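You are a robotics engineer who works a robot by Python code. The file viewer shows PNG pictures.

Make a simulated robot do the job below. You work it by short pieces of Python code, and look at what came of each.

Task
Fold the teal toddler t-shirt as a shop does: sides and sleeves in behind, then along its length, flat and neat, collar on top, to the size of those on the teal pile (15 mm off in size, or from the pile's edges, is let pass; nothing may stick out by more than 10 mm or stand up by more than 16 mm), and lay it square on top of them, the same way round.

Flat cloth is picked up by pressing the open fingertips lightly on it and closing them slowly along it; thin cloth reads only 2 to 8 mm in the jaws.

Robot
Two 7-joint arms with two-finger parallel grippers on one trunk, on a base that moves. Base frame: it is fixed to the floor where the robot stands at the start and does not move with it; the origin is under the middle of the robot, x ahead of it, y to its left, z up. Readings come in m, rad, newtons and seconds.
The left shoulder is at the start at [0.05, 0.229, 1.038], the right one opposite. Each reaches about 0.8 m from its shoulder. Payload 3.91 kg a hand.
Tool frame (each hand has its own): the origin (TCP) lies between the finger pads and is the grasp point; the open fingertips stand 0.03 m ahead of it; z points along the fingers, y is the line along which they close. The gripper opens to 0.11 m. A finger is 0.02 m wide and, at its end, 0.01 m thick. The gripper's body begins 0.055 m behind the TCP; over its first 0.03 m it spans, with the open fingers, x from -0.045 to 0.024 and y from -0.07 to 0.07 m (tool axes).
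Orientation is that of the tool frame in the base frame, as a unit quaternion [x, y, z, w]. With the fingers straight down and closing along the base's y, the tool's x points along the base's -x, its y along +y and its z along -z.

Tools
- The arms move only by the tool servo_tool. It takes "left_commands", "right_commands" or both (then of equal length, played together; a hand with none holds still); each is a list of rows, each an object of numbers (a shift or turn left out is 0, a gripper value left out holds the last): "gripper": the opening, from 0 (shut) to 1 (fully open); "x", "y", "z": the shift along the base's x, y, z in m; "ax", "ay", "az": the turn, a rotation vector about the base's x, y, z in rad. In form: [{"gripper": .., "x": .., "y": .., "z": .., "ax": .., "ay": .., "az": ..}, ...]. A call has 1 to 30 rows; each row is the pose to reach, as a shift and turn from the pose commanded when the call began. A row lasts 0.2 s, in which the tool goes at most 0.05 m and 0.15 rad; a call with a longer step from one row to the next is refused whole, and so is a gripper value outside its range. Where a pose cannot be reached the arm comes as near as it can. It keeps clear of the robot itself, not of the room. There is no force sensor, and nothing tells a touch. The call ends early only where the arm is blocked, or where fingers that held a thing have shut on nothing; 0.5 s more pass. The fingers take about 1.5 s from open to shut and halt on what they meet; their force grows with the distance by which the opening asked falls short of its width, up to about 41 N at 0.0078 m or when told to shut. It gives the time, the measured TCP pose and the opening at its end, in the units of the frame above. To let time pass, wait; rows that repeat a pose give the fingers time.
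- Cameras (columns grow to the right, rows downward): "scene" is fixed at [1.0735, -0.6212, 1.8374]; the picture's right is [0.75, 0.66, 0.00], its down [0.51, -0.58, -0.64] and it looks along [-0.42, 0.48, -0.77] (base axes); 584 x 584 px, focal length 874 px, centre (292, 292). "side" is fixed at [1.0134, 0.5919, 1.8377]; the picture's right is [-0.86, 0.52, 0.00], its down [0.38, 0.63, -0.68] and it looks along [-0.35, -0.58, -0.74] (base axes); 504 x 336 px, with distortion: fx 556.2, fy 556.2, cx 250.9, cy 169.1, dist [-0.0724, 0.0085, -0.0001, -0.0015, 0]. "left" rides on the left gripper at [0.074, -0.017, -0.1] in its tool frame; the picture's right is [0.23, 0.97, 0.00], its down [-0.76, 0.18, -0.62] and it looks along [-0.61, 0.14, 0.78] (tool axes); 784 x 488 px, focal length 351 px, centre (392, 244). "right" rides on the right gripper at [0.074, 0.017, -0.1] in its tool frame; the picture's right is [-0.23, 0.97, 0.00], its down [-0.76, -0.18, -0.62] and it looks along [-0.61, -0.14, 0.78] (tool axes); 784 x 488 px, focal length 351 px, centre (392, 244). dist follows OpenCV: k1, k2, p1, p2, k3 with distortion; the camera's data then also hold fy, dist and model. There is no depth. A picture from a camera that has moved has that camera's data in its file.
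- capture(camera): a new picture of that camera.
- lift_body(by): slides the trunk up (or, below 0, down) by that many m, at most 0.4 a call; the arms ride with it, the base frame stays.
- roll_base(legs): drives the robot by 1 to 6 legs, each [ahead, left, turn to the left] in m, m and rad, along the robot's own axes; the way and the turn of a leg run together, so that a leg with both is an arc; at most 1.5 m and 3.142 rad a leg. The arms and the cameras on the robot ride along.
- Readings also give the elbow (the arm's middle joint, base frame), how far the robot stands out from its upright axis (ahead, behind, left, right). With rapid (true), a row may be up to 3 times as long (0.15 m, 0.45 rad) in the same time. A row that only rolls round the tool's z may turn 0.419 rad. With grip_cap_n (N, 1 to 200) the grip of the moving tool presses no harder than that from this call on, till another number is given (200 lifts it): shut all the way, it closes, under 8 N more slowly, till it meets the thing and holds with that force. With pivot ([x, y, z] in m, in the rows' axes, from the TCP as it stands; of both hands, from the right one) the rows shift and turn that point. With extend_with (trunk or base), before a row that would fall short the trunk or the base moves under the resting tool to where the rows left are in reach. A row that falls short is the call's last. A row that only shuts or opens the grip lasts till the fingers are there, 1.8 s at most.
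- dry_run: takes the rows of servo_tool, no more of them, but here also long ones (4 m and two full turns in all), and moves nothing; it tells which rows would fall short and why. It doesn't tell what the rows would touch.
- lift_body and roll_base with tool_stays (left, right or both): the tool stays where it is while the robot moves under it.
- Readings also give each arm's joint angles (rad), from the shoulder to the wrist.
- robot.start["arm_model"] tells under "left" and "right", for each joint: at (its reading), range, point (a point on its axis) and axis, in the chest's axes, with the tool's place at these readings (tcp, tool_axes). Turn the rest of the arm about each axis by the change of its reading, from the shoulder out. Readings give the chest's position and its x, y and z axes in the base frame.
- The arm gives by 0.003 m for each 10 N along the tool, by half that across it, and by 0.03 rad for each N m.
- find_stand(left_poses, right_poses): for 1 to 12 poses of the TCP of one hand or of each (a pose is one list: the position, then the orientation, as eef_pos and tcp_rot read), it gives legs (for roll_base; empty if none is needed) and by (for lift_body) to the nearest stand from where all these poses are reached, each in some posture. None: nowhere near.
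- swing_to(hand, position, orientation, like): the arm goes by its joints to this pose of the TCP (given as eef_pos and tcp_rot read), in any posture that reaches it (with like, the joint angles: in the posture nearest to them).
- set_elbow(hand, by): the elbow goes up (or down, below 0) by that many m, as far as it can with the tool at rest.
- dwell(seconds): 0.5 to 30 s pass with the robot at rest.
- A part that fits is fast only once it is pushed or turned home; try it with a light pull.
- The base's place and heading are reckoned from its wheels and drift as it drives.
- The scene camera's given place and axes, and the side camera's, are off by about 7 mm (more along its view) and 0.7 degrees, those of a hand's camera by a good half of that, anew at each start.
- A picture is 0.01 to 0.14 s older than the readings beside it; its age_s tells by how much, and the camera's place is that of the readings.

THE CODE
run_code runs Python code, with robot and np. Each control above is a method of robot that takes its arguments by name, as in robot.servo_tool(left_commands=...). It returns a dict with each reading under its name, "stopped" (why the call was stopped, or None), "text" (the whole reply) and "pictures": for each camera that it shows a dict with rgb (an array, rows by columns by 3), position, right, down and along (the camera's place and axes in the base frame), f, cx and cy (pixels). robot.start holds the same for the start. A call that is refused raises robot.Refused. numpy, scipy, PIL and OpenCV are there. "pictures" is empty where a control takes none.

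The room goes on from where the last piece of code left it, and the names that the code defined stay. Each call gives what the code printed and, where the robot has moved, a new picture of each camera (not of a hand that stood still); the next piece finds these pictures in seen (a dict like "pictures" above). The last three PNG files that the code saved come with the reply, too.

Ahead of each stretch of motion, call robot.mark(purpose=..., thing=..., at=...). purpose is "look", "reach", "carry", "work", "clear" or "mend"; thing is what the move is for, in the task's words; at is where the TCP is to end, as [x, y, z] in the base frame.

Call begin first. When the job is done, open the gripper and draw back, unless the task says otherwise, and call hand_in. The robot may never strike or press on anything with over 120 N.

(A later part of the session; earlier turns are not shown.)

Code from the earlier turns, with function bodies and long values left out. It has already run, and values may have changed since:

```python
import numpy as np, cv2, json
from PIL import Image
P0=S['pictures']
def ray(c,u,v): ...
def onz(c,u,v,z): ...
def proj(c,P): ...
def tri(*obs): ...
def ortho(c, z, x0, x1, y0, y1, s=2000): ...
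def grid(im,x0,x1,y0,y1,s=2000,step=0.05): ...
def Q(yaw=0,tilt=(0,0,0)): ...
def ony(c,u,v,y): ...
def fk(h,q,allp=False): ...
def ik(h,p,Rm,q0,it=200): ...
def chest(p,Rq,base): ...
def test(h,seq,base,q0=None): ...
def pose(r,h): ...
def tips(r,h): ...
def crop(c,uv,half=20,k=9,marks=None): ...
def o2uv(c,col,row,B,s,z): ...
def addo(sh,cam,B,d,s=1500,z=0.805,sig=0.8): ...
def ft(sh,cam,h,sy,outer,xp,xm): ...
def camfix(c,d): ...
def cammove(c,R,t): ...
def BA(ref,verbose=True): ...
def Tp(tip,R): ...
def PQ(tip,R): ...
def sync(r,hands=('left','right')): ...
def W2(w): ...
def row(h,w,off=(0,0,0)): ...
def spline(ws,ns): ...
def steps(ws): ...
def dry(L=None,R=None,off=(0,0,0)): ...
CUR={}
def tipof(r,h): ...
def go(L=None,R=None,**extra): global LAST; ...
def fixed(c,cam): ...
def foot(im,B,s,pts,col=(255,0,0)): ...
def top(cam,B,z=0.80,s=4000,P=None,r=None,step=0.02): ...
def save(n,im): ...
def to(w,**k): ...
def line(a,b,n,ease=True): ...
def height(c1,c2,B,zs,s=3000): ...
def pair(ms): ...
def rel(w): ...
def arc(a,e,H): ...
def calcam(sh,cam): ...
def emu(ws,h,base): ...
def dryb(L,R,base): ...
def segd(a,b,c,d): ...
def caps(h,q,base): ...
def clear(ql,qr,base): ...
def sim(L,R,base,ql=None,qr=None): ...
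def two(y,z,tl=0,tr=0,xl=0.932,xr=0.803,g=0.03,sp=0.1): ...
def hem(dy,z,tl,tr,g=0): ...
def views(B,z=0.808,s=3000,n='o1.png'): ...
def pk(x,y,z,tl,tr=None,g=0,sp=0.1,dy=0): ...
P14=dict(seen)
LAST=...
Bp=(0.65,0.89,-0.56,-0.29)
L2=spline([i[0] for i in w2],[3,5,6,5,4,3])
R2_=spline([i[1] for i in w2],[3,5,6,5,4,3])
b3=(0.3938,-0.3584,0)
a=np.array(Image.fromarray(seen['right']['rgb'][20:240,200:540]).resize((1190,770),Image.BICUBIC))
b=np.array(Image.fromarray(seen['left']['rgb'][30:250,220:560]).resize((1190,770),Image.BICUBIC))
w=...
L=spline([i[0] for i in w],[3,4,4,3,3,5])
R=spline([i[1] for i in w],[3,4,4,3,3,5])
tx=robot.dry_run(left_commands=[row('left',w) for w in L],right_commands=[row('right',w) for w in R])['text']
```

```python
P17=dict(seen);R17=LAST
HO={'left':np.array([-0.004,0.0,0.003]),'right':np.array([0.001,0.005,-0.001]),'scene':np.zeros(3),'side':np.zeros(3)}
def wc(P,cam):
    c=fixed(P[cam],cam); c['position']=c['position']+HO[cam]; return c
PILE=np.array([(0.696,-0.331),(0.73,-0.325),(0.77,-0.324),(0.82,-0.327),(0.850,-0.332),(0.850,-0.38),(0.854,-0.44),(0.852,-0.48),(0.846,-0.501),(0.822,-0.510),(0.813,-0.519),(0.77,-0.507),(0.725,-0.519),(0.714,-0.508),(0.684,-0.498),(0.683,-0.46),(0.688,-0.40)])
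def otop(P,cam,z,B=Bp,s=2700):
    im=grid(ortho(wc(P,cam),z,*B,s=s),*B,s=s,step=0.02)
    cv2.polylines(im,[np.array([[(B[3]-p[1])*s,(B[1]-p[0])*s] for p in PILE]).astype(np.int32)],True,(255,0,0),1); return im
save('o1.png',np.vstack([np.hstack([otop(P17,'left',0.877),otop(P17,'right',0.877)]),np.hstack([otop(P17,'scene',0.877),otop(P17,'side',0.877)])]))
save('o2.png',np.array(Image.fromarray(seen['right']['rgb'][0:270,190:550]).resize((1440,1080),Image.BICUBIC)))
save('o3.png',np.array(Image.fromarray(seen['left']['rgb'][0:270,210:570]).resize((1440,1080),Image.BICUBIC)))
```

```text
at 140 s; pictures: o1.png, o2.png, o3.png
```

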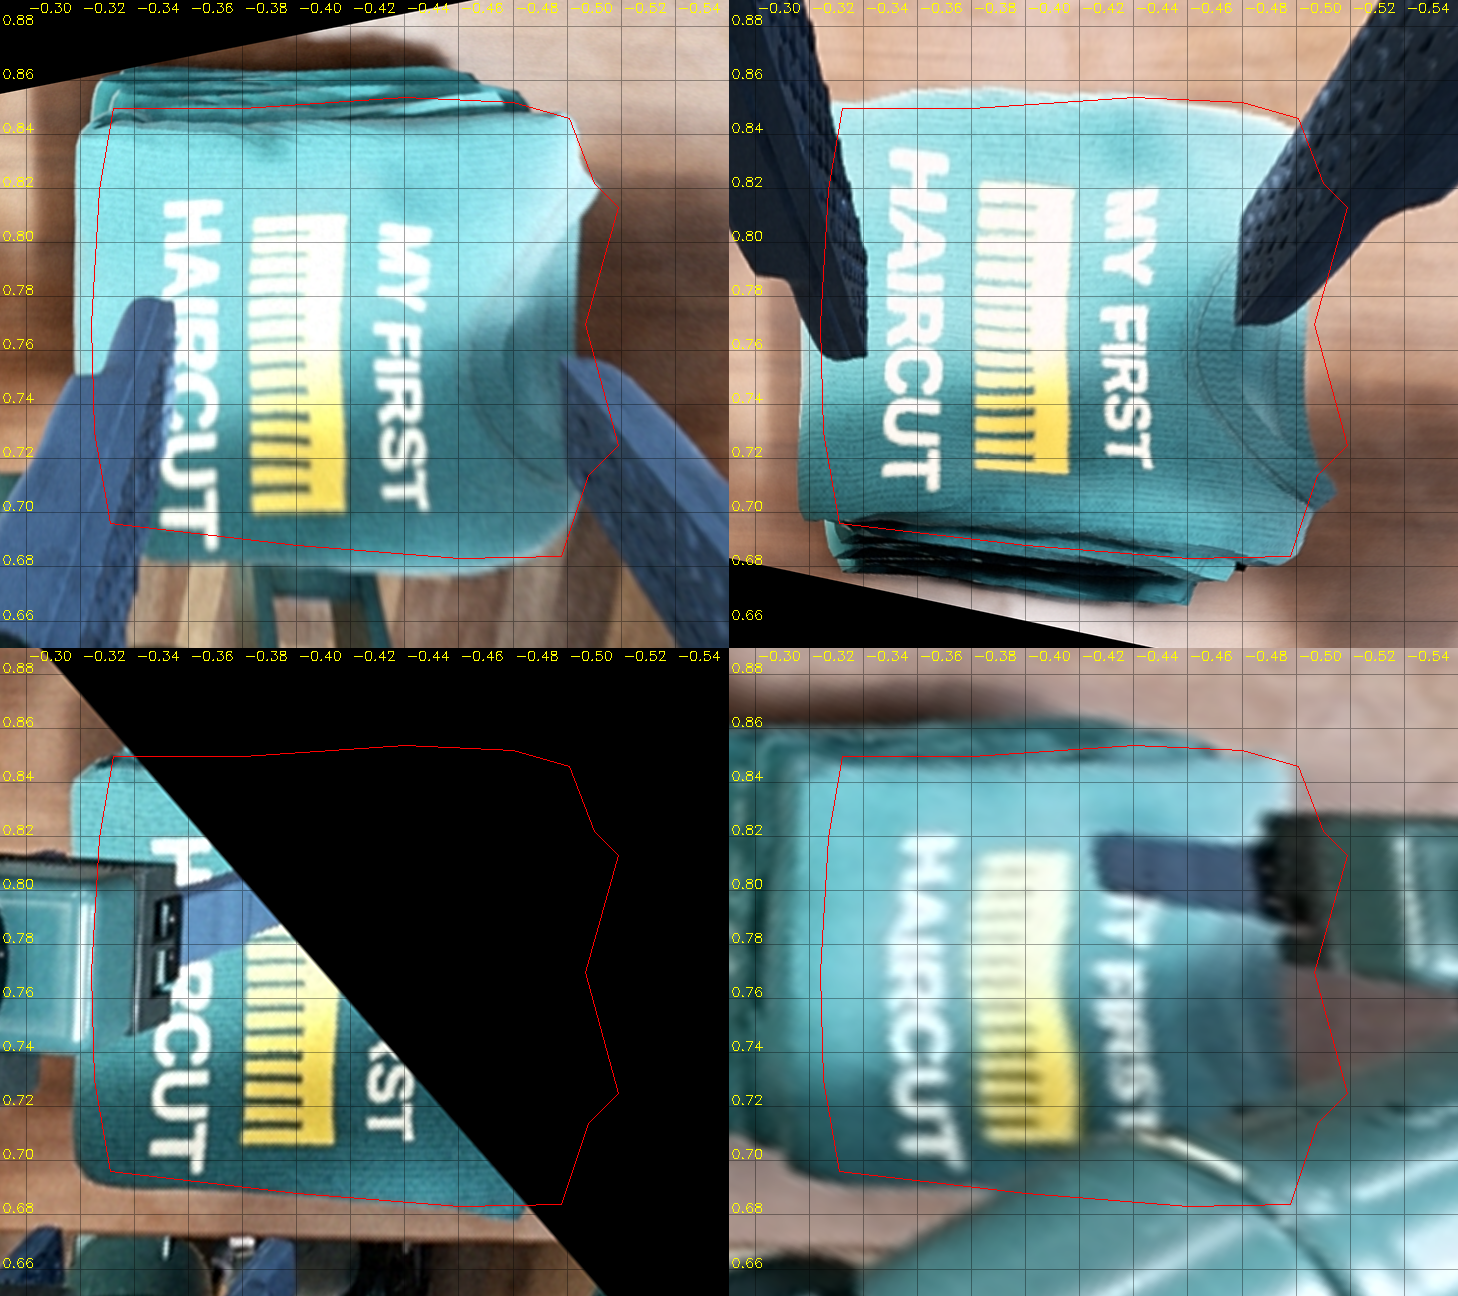

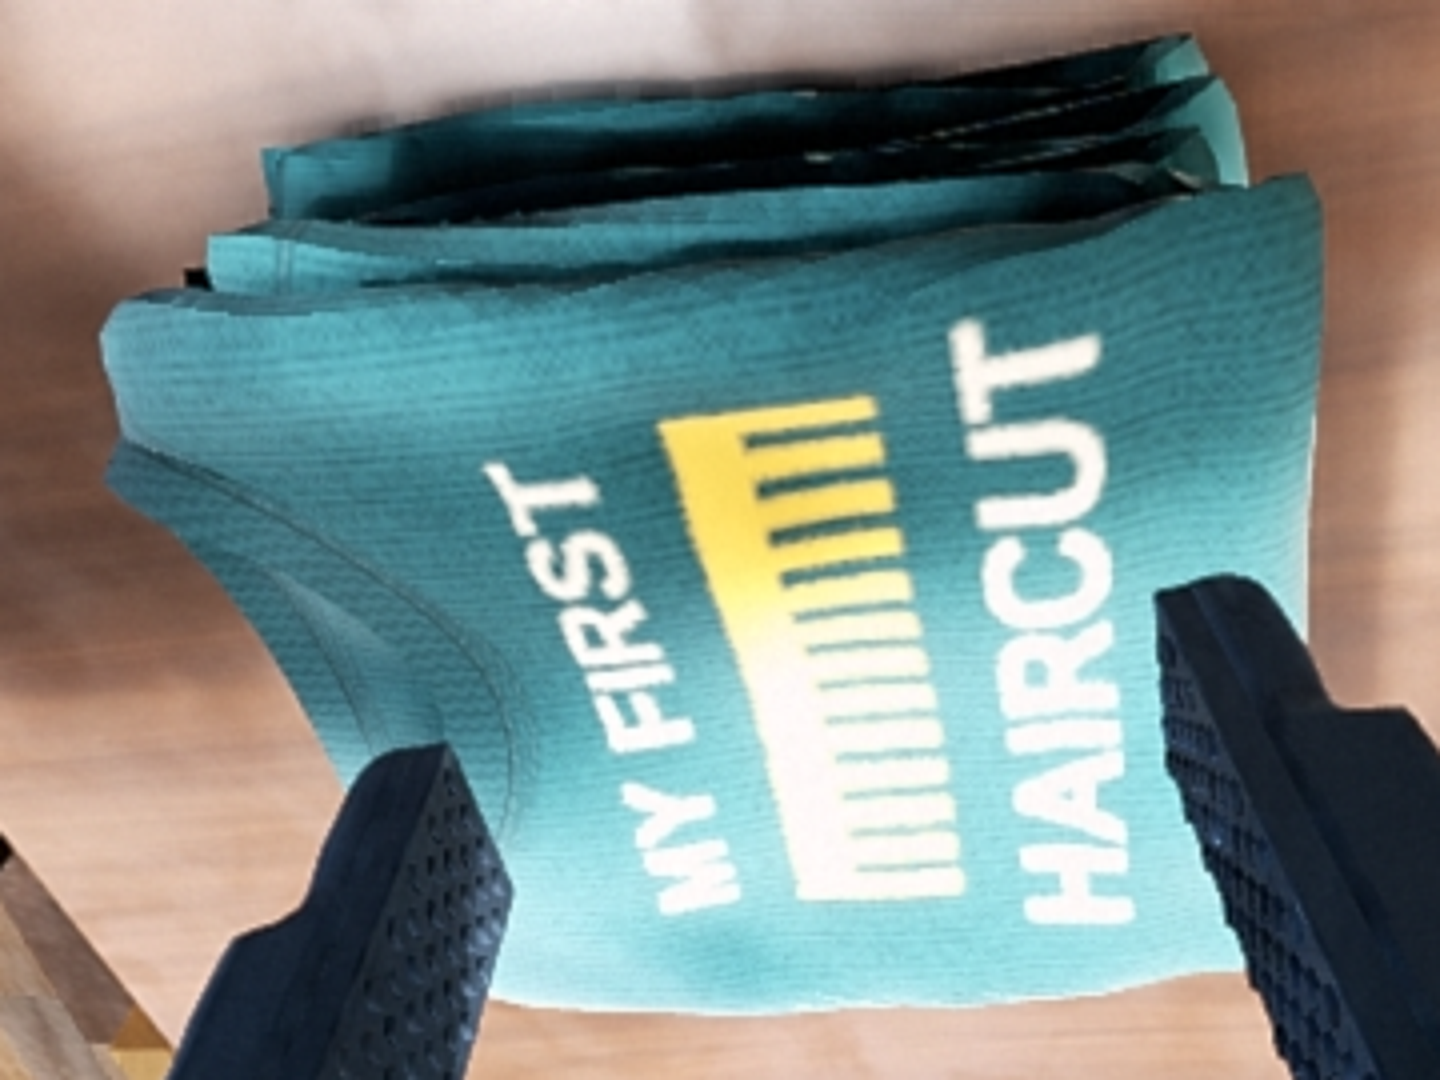

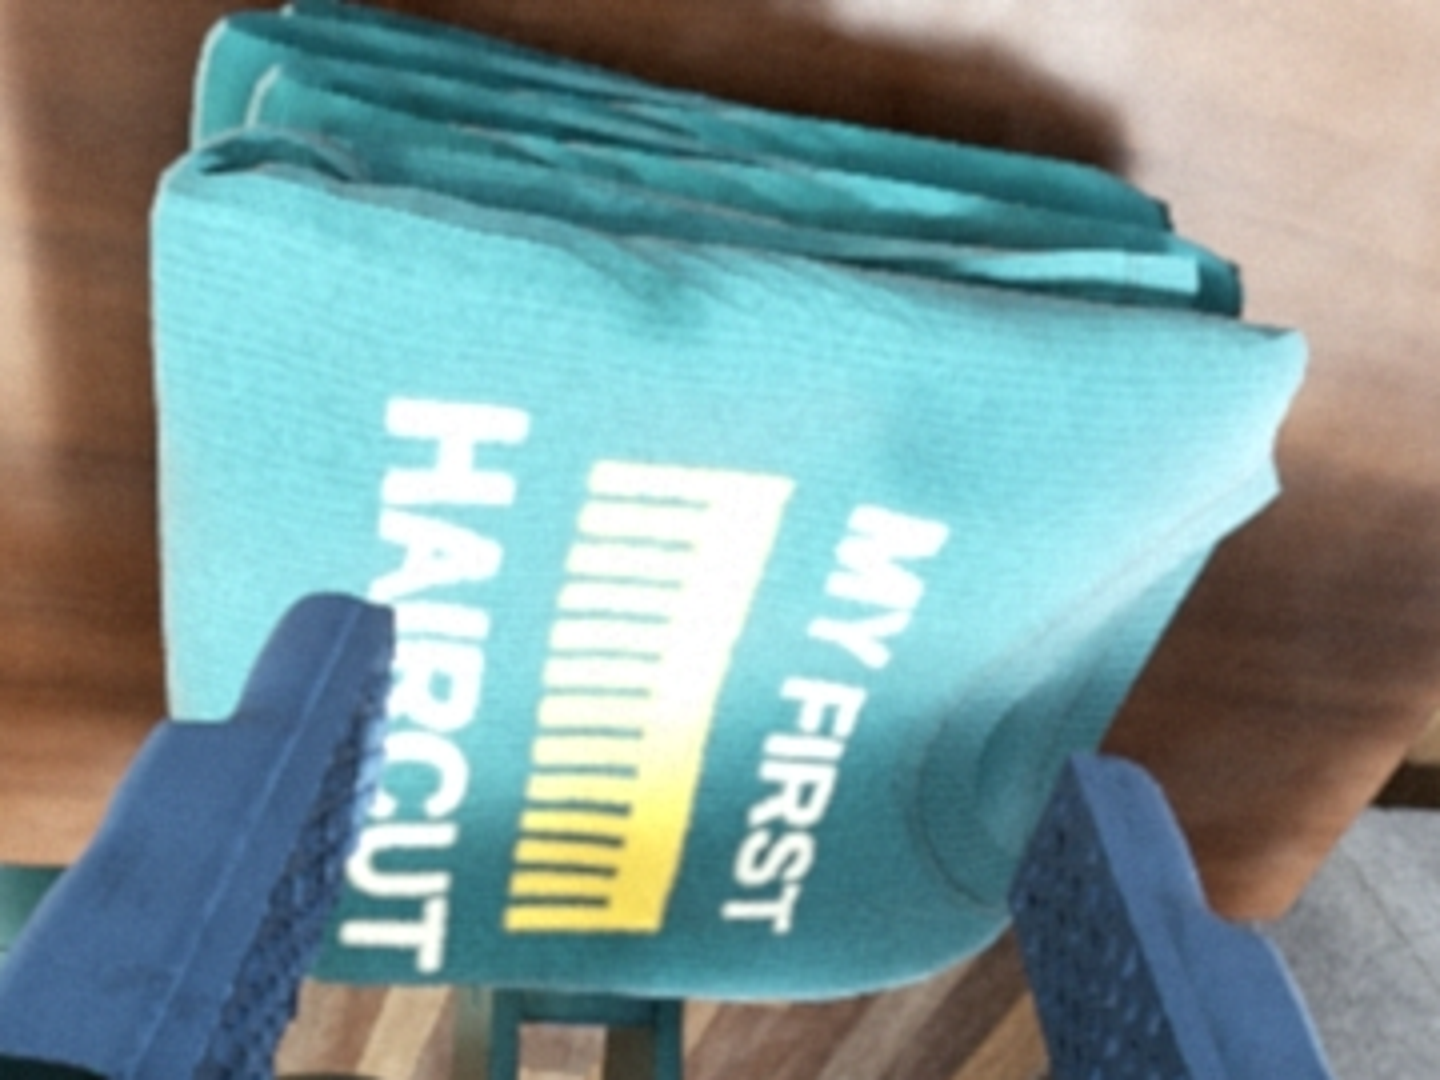

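```python
def hmap(c1,c2,B,zs,s=1500,win=9,dys=(0,)):
    best=None
    def prep(c,z,B):
        g=ortho(c,z,*B,s=s).astype(np.float32)[...,0]
        return cv2.GaussianBlur(g,(0,0),1.0)-cv2.GaussianBlur(g,(0,0),6)
    out=[]
    for z in zs:
        a=prep(c1,z,B);b0=prep(c2,z,B);m=None
        for d in dys:
            b=np.roll(b0,d,1); f=lambda x:cv2.GaussianBlur(x,(0,0),win)
            n=f(a*b)/np.sqrt(f(a*a)*f(b*b)+1e-3); m=n if m is None else np.maximum(m,n)
        out.append(m)
    out=np.array(out);return zs[out.argmax(0)],out.max(0)
def showh(P,zs=np.arange(0.855,0.9,0.001),pairs=(('left','right'),)):
    Bh=(0.67,0.87,-0.53,-0.31);s=1500
    for p,q in pairs:
        H,C=hmap(wc(P,p),wc(P,q),Bh,zs,dys=(-3,-2,-1,0,1,2,3) if p=='left' else (0,))
        ys=np.arange(-0.33,-0.52,-0.015);print(p,q,'\n  x\\y ',' '.join('%4d'%(-y*1000) for y in ys))
        for x in np.arange(0.84,0.68,-0.015):
            print('%.3f '%x,' '.join(('%4d'%round(H[int((Bh[1]-x)*s),int((Bh[3]-y)*s)]*1000) if C[int((Bh[1]-x)*s),int((Bh[3]-y)*s)]>0.6 else '   .') for y in ys))
showh(P17,pairs=(('left','right'),('scene','side')))
cl,cr,cs,cc=[wc(P17,k) for k in('left','right','side','scene')]
Lp=lambda u,v:(cl,210+u/4,v/4);Rp=lambda u,v:(cr,190+u/4,v/4)
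for n,a,b in[('comb BL',Lp(595,462),Rp(965,893)),('comb TL',Lp(795,480),Rp(798,899)),('comb BR',Lp(503,930),Rp(873,396)),('comb TR',Lp(661,932),Rp(658,422)),('H bottom',Lp(388,398),Rp(1135,920)),('M top',Lp(947,520),Rp(660,913)),('T first',Lp(783,935),Rp(485,465)),('T haircut',Lp(435,973),Rp(950,323))]:
    print(n,tri(a,b))
```

```text
left right 
  x\y   330  345  360  375  390  405  420  435  450  465  480  495  510
0.840     .    .    .    .    .    .    .    .    .    .    .    .    .
0.825     .  890  889  888  886  885  884  886    .    .  900  899    .
0.810     .    .    .  886  885  884  885  886  887  897    .    .    .
0.795     .    .  872  894  863  888  885  886  887  874    .    .    .
0.780     .    .  883  882  862  891  871  871  884    .    .    .    .
0.765     .    .  884  898  856  855  881  881  882    .    .    .    .
0.750     .    .  885  884  856  899  855  884  894  871    .    .    .
0.735     .  887  886  895  884  884  865  885  885  861    .    .    .
0.720     .  888  888  886  872  885  888  887  887  874    .    .    .
0.705     .  889  890  889  887  887  887  888  887    .    .    .    .
0.690     .    .    .    .  865  864    .    .  857    .    .    .    .
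scene side 
  x\y   330  345  360  375  390  405  420  435  450  465  480  495  510
0.840     .    .    .    .    .    .    .    .    .    .    .    .    .
0.825     .  883  882  882    .    .    .    .    .    .    .    .    .
0.810     .    .  881    .    .    .    .    .    .    .    .    .    .
0.795     .    .    .    .    .    .    .    .    .    .    .    .    .
0.780     .    .    .    .    .    .    .    .    .    .    .    .    .
0.765     .    .    .  877  876    .    .    .    .    .    .    .    .
0.750     .  879  879  879  878  877    .    .    .    .    .    .    .
0.735     .  880  880  879  879  880  881  881  881    .    .    .    .
0.720     .  881  882  881  881  880  882  882    .    .    .    .    .
0.705   879  883  884  885  882  881  882    .    .    .    .    .    .
0.690   877  883  885  885    .    .    .    .    .    .    .    .    .
comb BL (array([ 0.8138, -0.3815,  0.8863]), [0.00023935357367877079, 0.00023935357367887706])
comb TL (array([ 0.8137, -0.4159,  0.8836]), [7.516202402610078e-06, 7.5162024027415335e-06])
comb BR (array([ 0.7116, -0.3798,  0.8885]), [0.0006664656080023153, 0.0006664656080022816])
comb TR (array([ 0.7105, -0.4135,  0.8868]), [0.0010999850064246075, 0.001099985006424635])
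H bottom (array([ 0.8214, -0.3494,  0.8902]), [0.00027060830550906394, 0.0002706083055089927])
M top (array([ 0.8114, -0.4442,  0.8863]), [0.00048731262352460505, 0.00048731262352443])
T first (array([ 0.7115, -0.4416,  0.8882]), [0.00029471998749261387, 0.0002947199874929336])
T haircut (array([ 0.702 , -0.3667,  0.8919]), [0.000629973879913046, 0.0006299738799129959])
at 140 s; pictures: none, as the robot has not moved
```

```python
showh(P0,zs=np.arange(0.835,0.88,0.001),pairs=(('scene','side'),))
showh(P14,zs=np.arange(0.835,0.88,0.001),pairs=(('left','right'),))
a=np.array(Image.fromarray(P0['side']['rgb'][100:200,80:185]).resize((735,700),Image.BICUBIC))
b=np.array(Image.fromarray(P17['side']['rgb'][100:200,80:185]).resize((735,700),Image.BICUBIC))
save('o1.png',np.hstack([a,b]))
save('o2.png',np.array(Image.fromarray(P17['scene']['rgb'][470:584,100:330]).resize((1380,684),Image.BICUBIC)))
```

```text
scene side 
  x\y   330  345  360  375  390  405  420  435  450  465  480  495  510
0.840     .    .    .    .    .    .    .    .    .    .    .    .    .
0.825     .  880    .    .    .    .    .    .    .    .    .    .    .
0.810   854  854    .    .    .    .    .    .    .    .    .    .    .
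0.795   852  852  852    .    .    .    .    .    .    .    .    .    .
0.780   850  850  849    .    .    .    .    .    .    .    .    .    .
0.765   850  850  849  849    .    .    .    .    .    .    .    .    .
0.750   851  851  851  851    .    .    .    .    .    .    .    .    .
0.735   853  854  854  853  852  851  852    .    .    .    .    .    .
0.720   853  855  856  856  854  852  853  853    .    .    .    .    .
0.705     .  855    .  857  856  853    .    .    .    .    .    .    .
0.690     .  844    .  836    .    .    .    .    .    .    .    .    .
left right 
  x\y   330  345  360  375  390  405  420  435  450  465  480  495  510
0.840     .  858  859  858  857  856  855    .    .    .    .  845    .
0.825   858  858  857  858  857  856  854  853  851  849    .  846  864
0.810   856  856  856  856  854  852  852  852  851  848  846  847    .
0.795   853  855  854  852  838  852  852  852  850  847  846    .  841
0.780   852  852  852  851  852  850  852  853  851  839    .  844    .
0.765   852  851  851  850  845  850  851  852  851  835    .  844  866
0.750   855  854  855  854  843  851  851  852  852  835  862    .    .
0.735   856  856  856  856  853  851  852  852  852  838  850    .    .
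0.720   856  857  857  856  854  853  853  852  852    .    .    .    .
0.705     .  867    .  864  862  860    .    .    .    .    .    .    .
0.690     .  835  865  863  862  861  859  857    .    .    .    .    .
at 140 s; pictures: o1.png, o2.png
```

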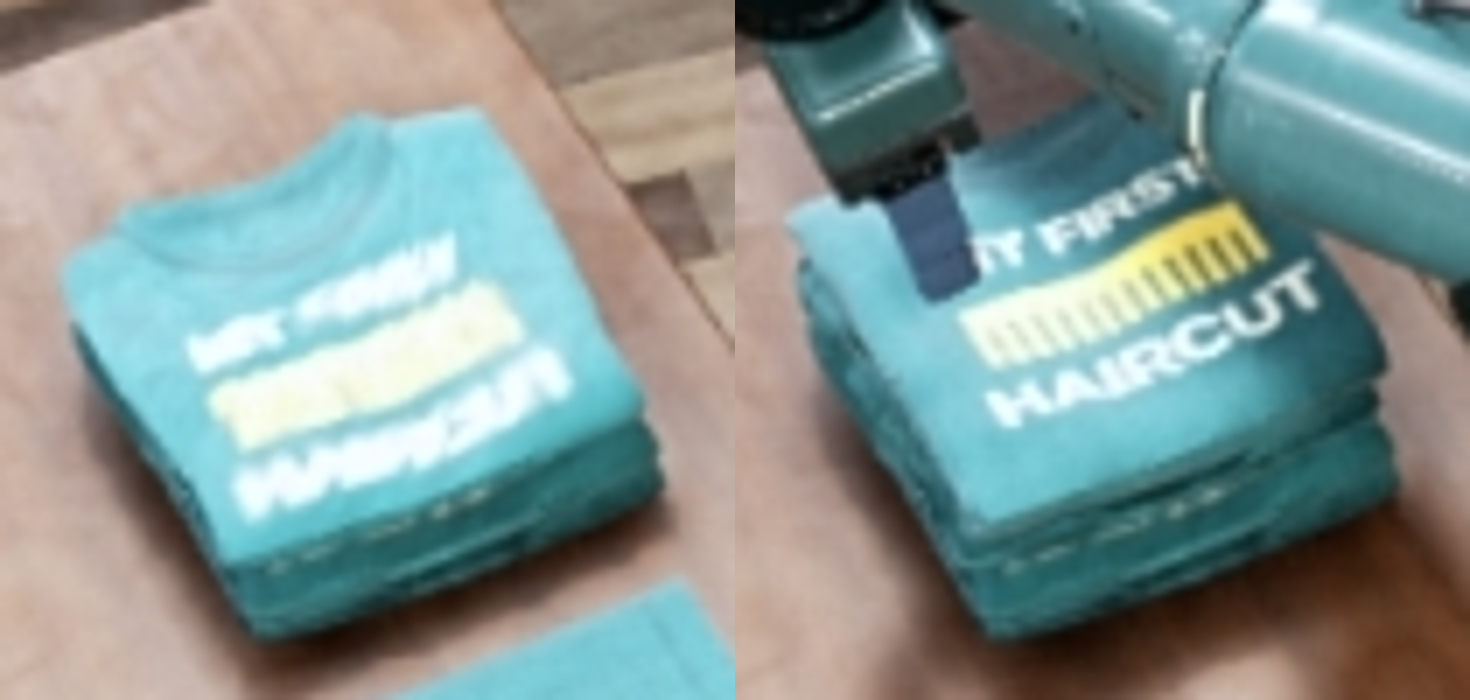

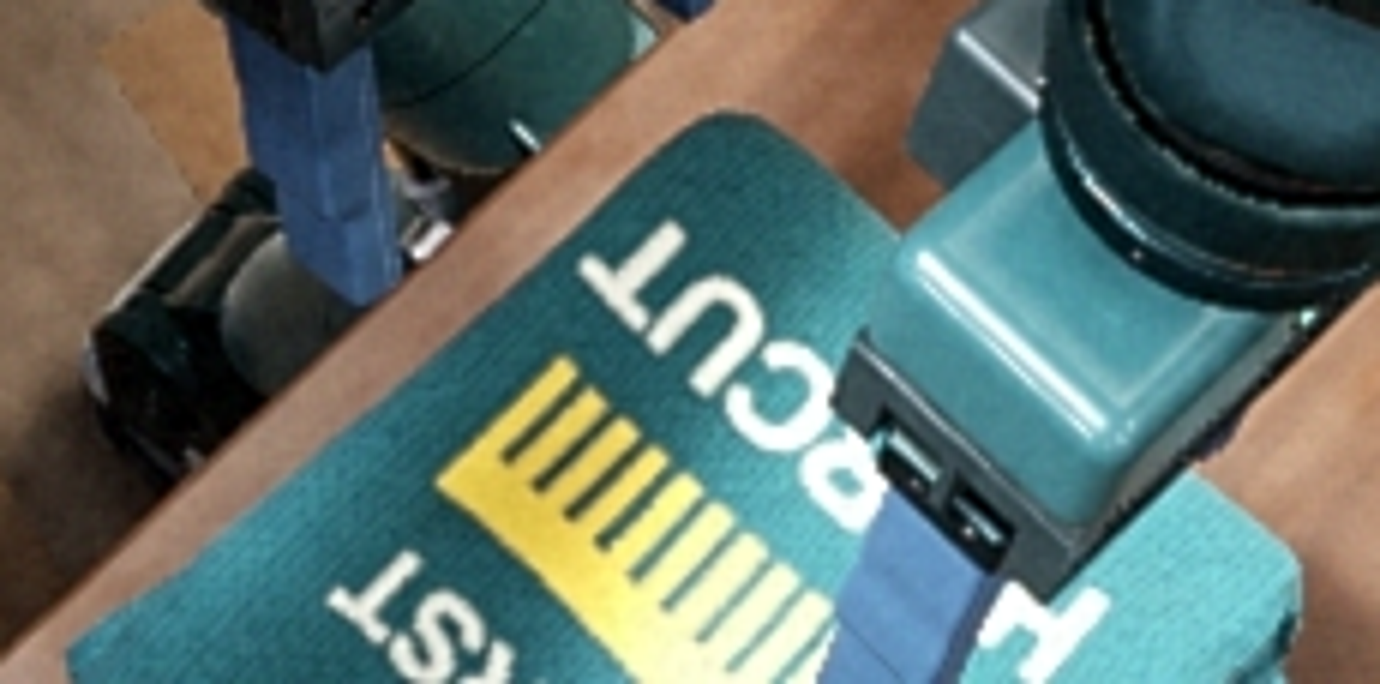

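```python
a,b=CUR['left'].copy(),CUR['right'].copy()
ea=to(a,x=0.833,y=-0.399,z=0.860,rx=0,ry=0.1);eb=to(b,x=0.708,y=-0.404,z=0.864,rx=0,ry=-0.1)
L=spline([a,to(ea,z=0.905,rx=-0.02),to(ea,z=0.875),ea],[5,3,4]);R=spline([b,to(eb,z=0.909,rx=-0.01),to(eb,z=0.879),eb],[5,3,4])
_=sim(L[2::3],R[2::3],b3)
tx=robot.dry_run(left_commands=[row('left',w) for w in L],right_commands=[row('right',w) for w in R])['text'];print(tx)
if 'every row' in tx:
    robot.mark(purpose="work",thing="teal toddler t-shirt",at=[0.836,-0.399,0.89])
    r=go(L,R)
```

```text
[ 0.833 -0.395  0.93 ] err 0.000 0.000 (np.float64(0.042), 'wrist', 'wrist') [ 1.98  0.14 -1.78  1.39 -1.02  1.47  1.18] [ 2.1   0.4  -1.65  2.13 -1.19  1.48 -1.45]
[ 0.833 -0.399  0.893] err 0.000 0.000 (np.float64(0.041), 'wrist', 'wrist') [ 1.94  0.08 -1.84  1.38 -1.06  1.45  1.2 ] [ 2.03  0.43 -1.71  2.19 -1.29  1.4  -1.42]
[ 0.833 -0.399  0.87 ] err 0.000 0.000 (np.float64(0.041), 'wrist', 'wrist') [ 1.91  0.07 -1.86  1.39 -1.09  1.42  1.21] [ 1.99  0.42 -1.76  2.21 -1.36  1.36 -1.4 ]
[ 0.833 -0.399  0.86 ] err 0.000 0.000 (np.float64(0.041), 'wrist', 'wrist') [ 1.9   0.07 -1.88  1.4  -1.1   1.4   1.21] [ 1.98  0.42 -1.78  2.22 -1.39  1.34 -1.39]
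every row is in reach
left tip [ 0.8324 -0.4003  0.8646] err mm [-0.6 -1.1  4.5] rot [-0.006  0.    -0.009] w 0.0699 q [1.894, 0.075, -1.861, 1.393, -1.101, 1.412, 1.204] elbow [0.7402, -0.1261, 1.1323]
right tip [ 0.7083 -0.4044  0.868 ] err mm [ 0.2 -0.3  3.9] rot [-0.002 -0.002  0.001] w 0.07 q [1.974, 0.421, -1.763, 2.215, -1.386, 1.358, -1.389] elbow [0.713, -0.697, 1.1501]
t 142.6 chest [0.3929, -0.3588, 1.0391]
at 143 s; pictures: scene, right, left, side
```

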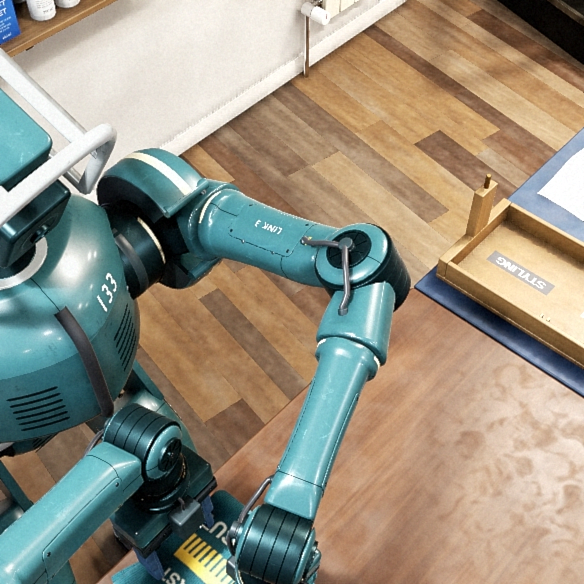

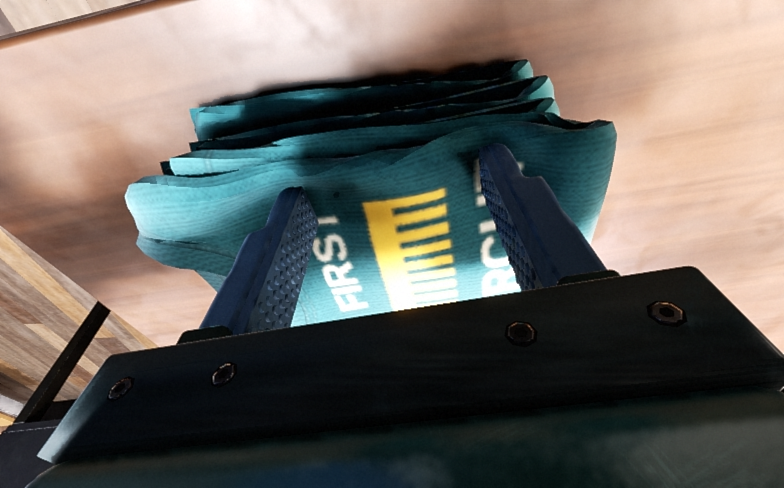

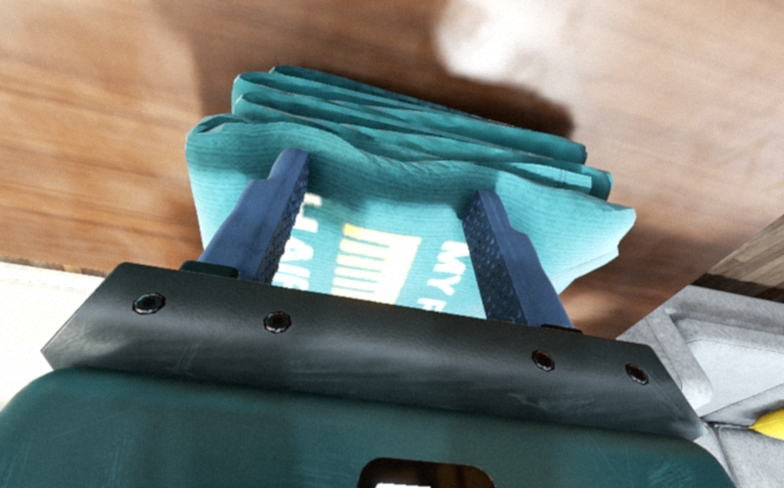

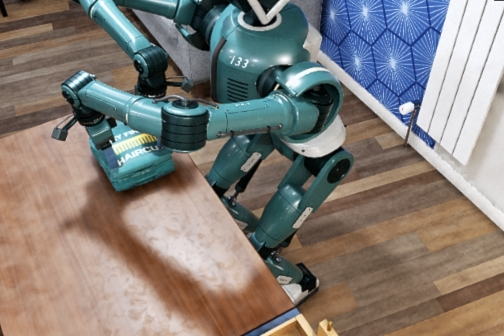

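```python
P18=dict(seen);R18=LAST
save('o2.png',np.array(Image.fromarray(seen['right']['rgb'][80:280,100:340]).resize((1200,1000),Image.BICUBIC)))
c1,c2=wc(P17,'right'),wc(P18,'right')
for n,p,q in[('hemA',(242,59.25),(170,159)),('pile shoulder',(236,67.75),(160,163)),('my shoulder',(215.75,83.75),(124,195)),('bottom shoulder',(255.3,37.3),(190,110)),('collar A',(216.3,120),(136,241)),('nose A',(517,43.5),(612,121))]:
    print(n,tri((c1,*p),(c2,*q)))
a,b=CUR['left'].copy(),CUR['right'].copy()
L=spline([a,to(a,z=0.885),to(a,z=0.96,y=-0.415,g=0.11,ry=0.12)],[3,6]);R=spline([b,to(b,z=0.889),to(b,z=0.964,y=-0.42,g=0.11,ry=-0.12)],[3,6])
robot.mark(purpose="clear",thing="teal toddler t-shirt",at=[0.836,-0.415,0.99])
r=go(L,R)
```

```text
hemA (array([ 0.6795, -0.485 ,  0.8586]), [0.0006605820083567394, 0.0006605820083565095])
pile shoulder (array([ 0.6873, -0.5029,  0.8425]), [0.00011294183839306317, 0.00011294183839316823])
my shoulder (array([ 0.6885, -0.51  ,  0.8632]), [0.0001890377078739462, 0.00018903770787413396])
bottom shoulder (array([ 0.68  , -0.4992,  0.8042]), [0.0003131546325099684, 0.00031315463251007335])
collar A (array([ 0.7134, -0.5268,  0.8613]), [0.0004569061547807696, 0.00045690615478100966])
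nose A (array([ 0.7012, -0.3162,  0.8655]), [0.00018260304638446665, 0.00018260304638458464])
left tip [ 0.8325 -0.4157  0.9604] err mm [-0.6 -0.8  0.4] rot [ 0.004 -0.002 -0.003] w 0.11 q [2.03, 0.005, -1.772, 1.22, -0.965, 1.609, 1.155] elbow [0.7242, -0.1479, 1.1729]
right tip [ 0.7081 -0.4211  0.9646] err mm [ 0.2 -1.2  0.6] rot [ 0.004  0.002 -0.001] w 0.11 q [2.133, 0.511, -1.59, 2.155, -1.14, 1.524, -1.506] elbow [0.6811, -0.722, 1.1881]
t 145.1 chest [0.394, -0.359, 1.0394]
at 145 s; pictures: scene, right, left, side, o2.png
```

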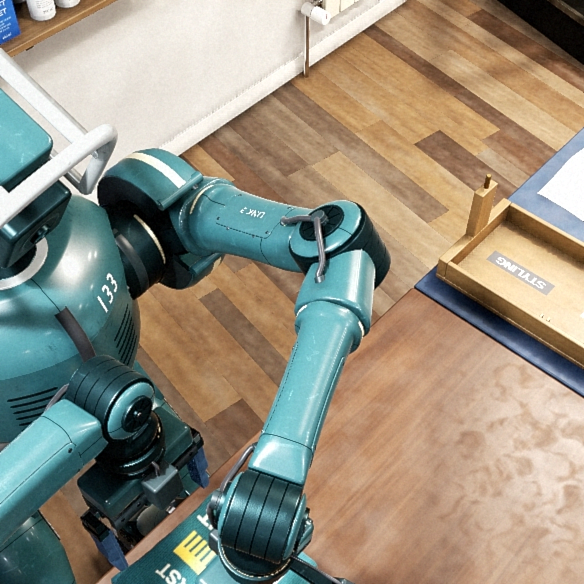

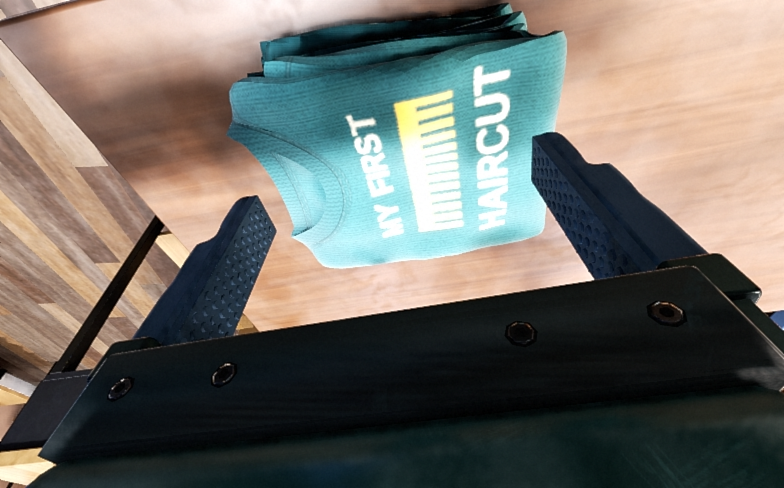

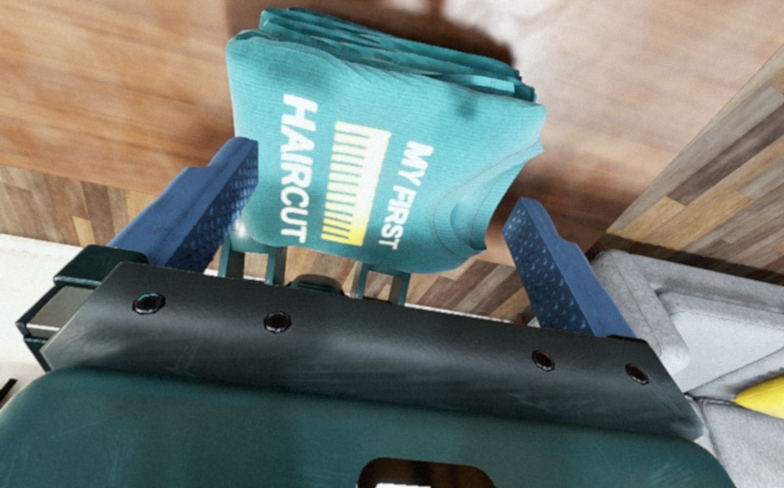

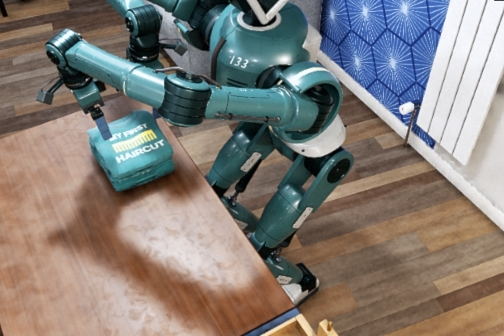

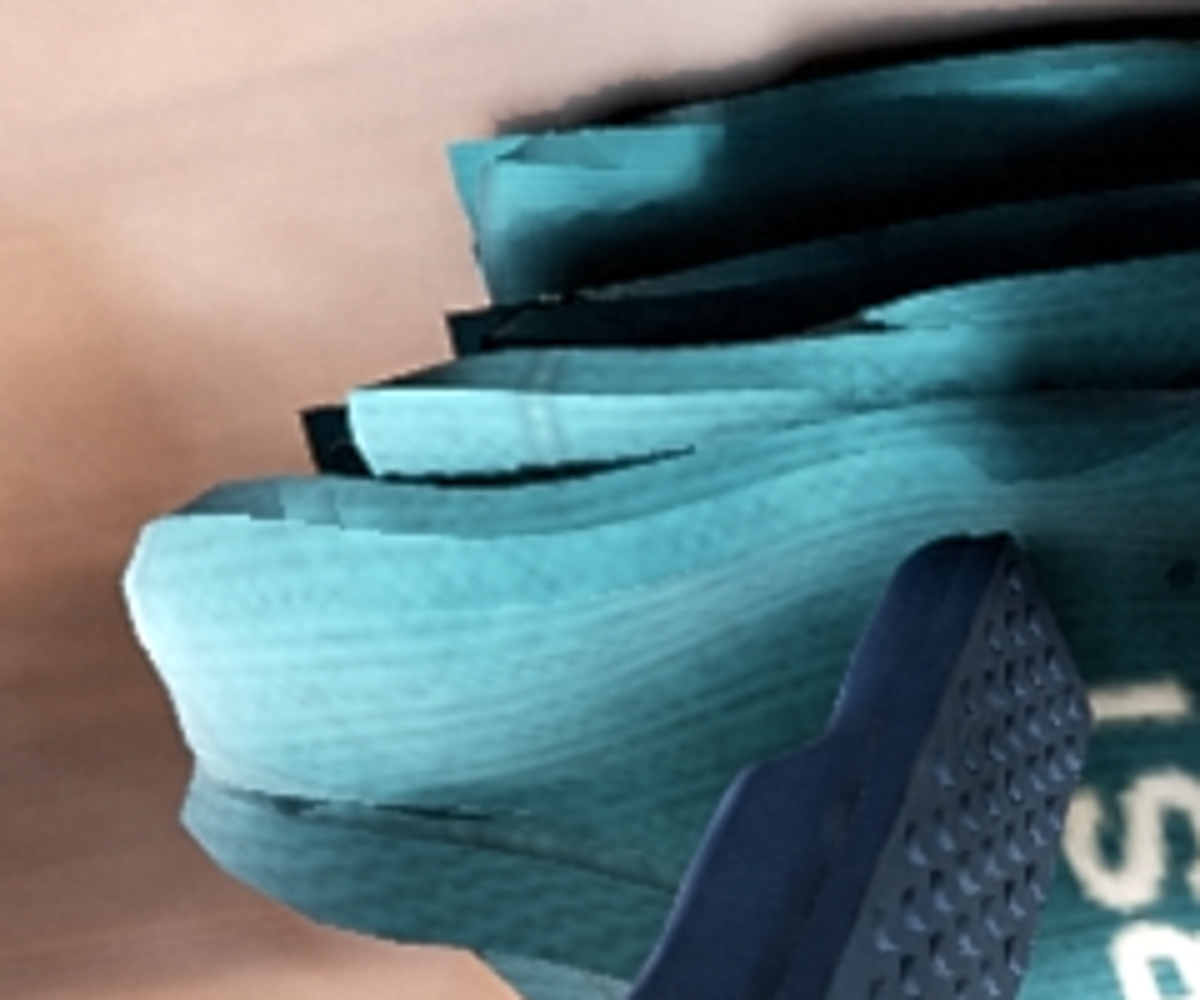

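```python
P19=dict(seen);R19=LAST
save('o1.png',np.vstack([np.hstack([otop(P19,'left',0.873),otop(P19,'right',0.873)]),np.hstack([otop(P19,'scene',0.873),otop(P19,'side',0.873)])]))
save('o2.png',np.array(Image.fromarray(seen['right']['rgb'][0:280,210:580]).resize((1480,1120),Image.BICUBIC)))
save('o3.png',np.array(Image.fromarray(seen['left']['rgb'][0:280,200:570]).resize((1480,1120),Image.BICUBIC)))
showh(P19,pairs=(('left','right'),('scene','side')))
```

```text
left right 
  x\y   330  345  360  375  390  405  420  435  450  465  480  495  510
0.840     .    .    .    .    .    .    .    .    .    .    .    .  869
0.825     .  883  884  885  885  884  884  884  884    .    .    .    .
0.810     .  885  885  885  885  884  884  885  885    .    .    .    .
0.795     .  885  885  864  856  863  884  885  886    .    .    .    .
0.780   885  884  883  883  856  855  862    .  883    .    .    .    .
0.765   880  883  883  883  856  896  879  880  881  880  881    .    .
0.750     .  883  883  883  856  856  881  881  881  855    .    .    .
0.735     .  883  882  883  871  884  883  883  882  855    .  871  867
0.720   898  882  882  882  883  884  883  883  883  882    .    .  862
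0.705     .  883  882  883  884  884  884  883  882    .    .    .    .
0.690     .    .    .    .  861  861    .  885    .    .    .    .    .
scene side 
  x\y   330  345  360  375  390  405  420  435  450  465  480  495  510
0.840     .    .    .    .    .    .    .    .    .    .    .    .    .
0.825     .    .    .  881    .    .    .    .    .    .    .    .    .
0.810     .    .    .    .    .    .    .    .    .    .    .    .    .
0.795     .    .    .    .    .    .    .    .    .    .    .    .    .
0.780     .    .    .    .    .    .    .    .    .    .    .    .    .
0.765     .    .    .    .    .    .    .    .    .    .    .    .    .
0.750     .    .    .    .    .    .    .    .    .    .    .    .    .
0.735     .    .    .    .  877  879  879  879  879    .    .    .    .
0.720     .    .    .  877  879  879  880  878  878    .    .    .    .
0.705     .    .  877  877  879  879  879  877  878    .    .    .    .
0.690     .    .  877  878  876  878  877  872  867    .    .    .    .
at 145 s; pictures: o1.png, o2.png, o3.png
```

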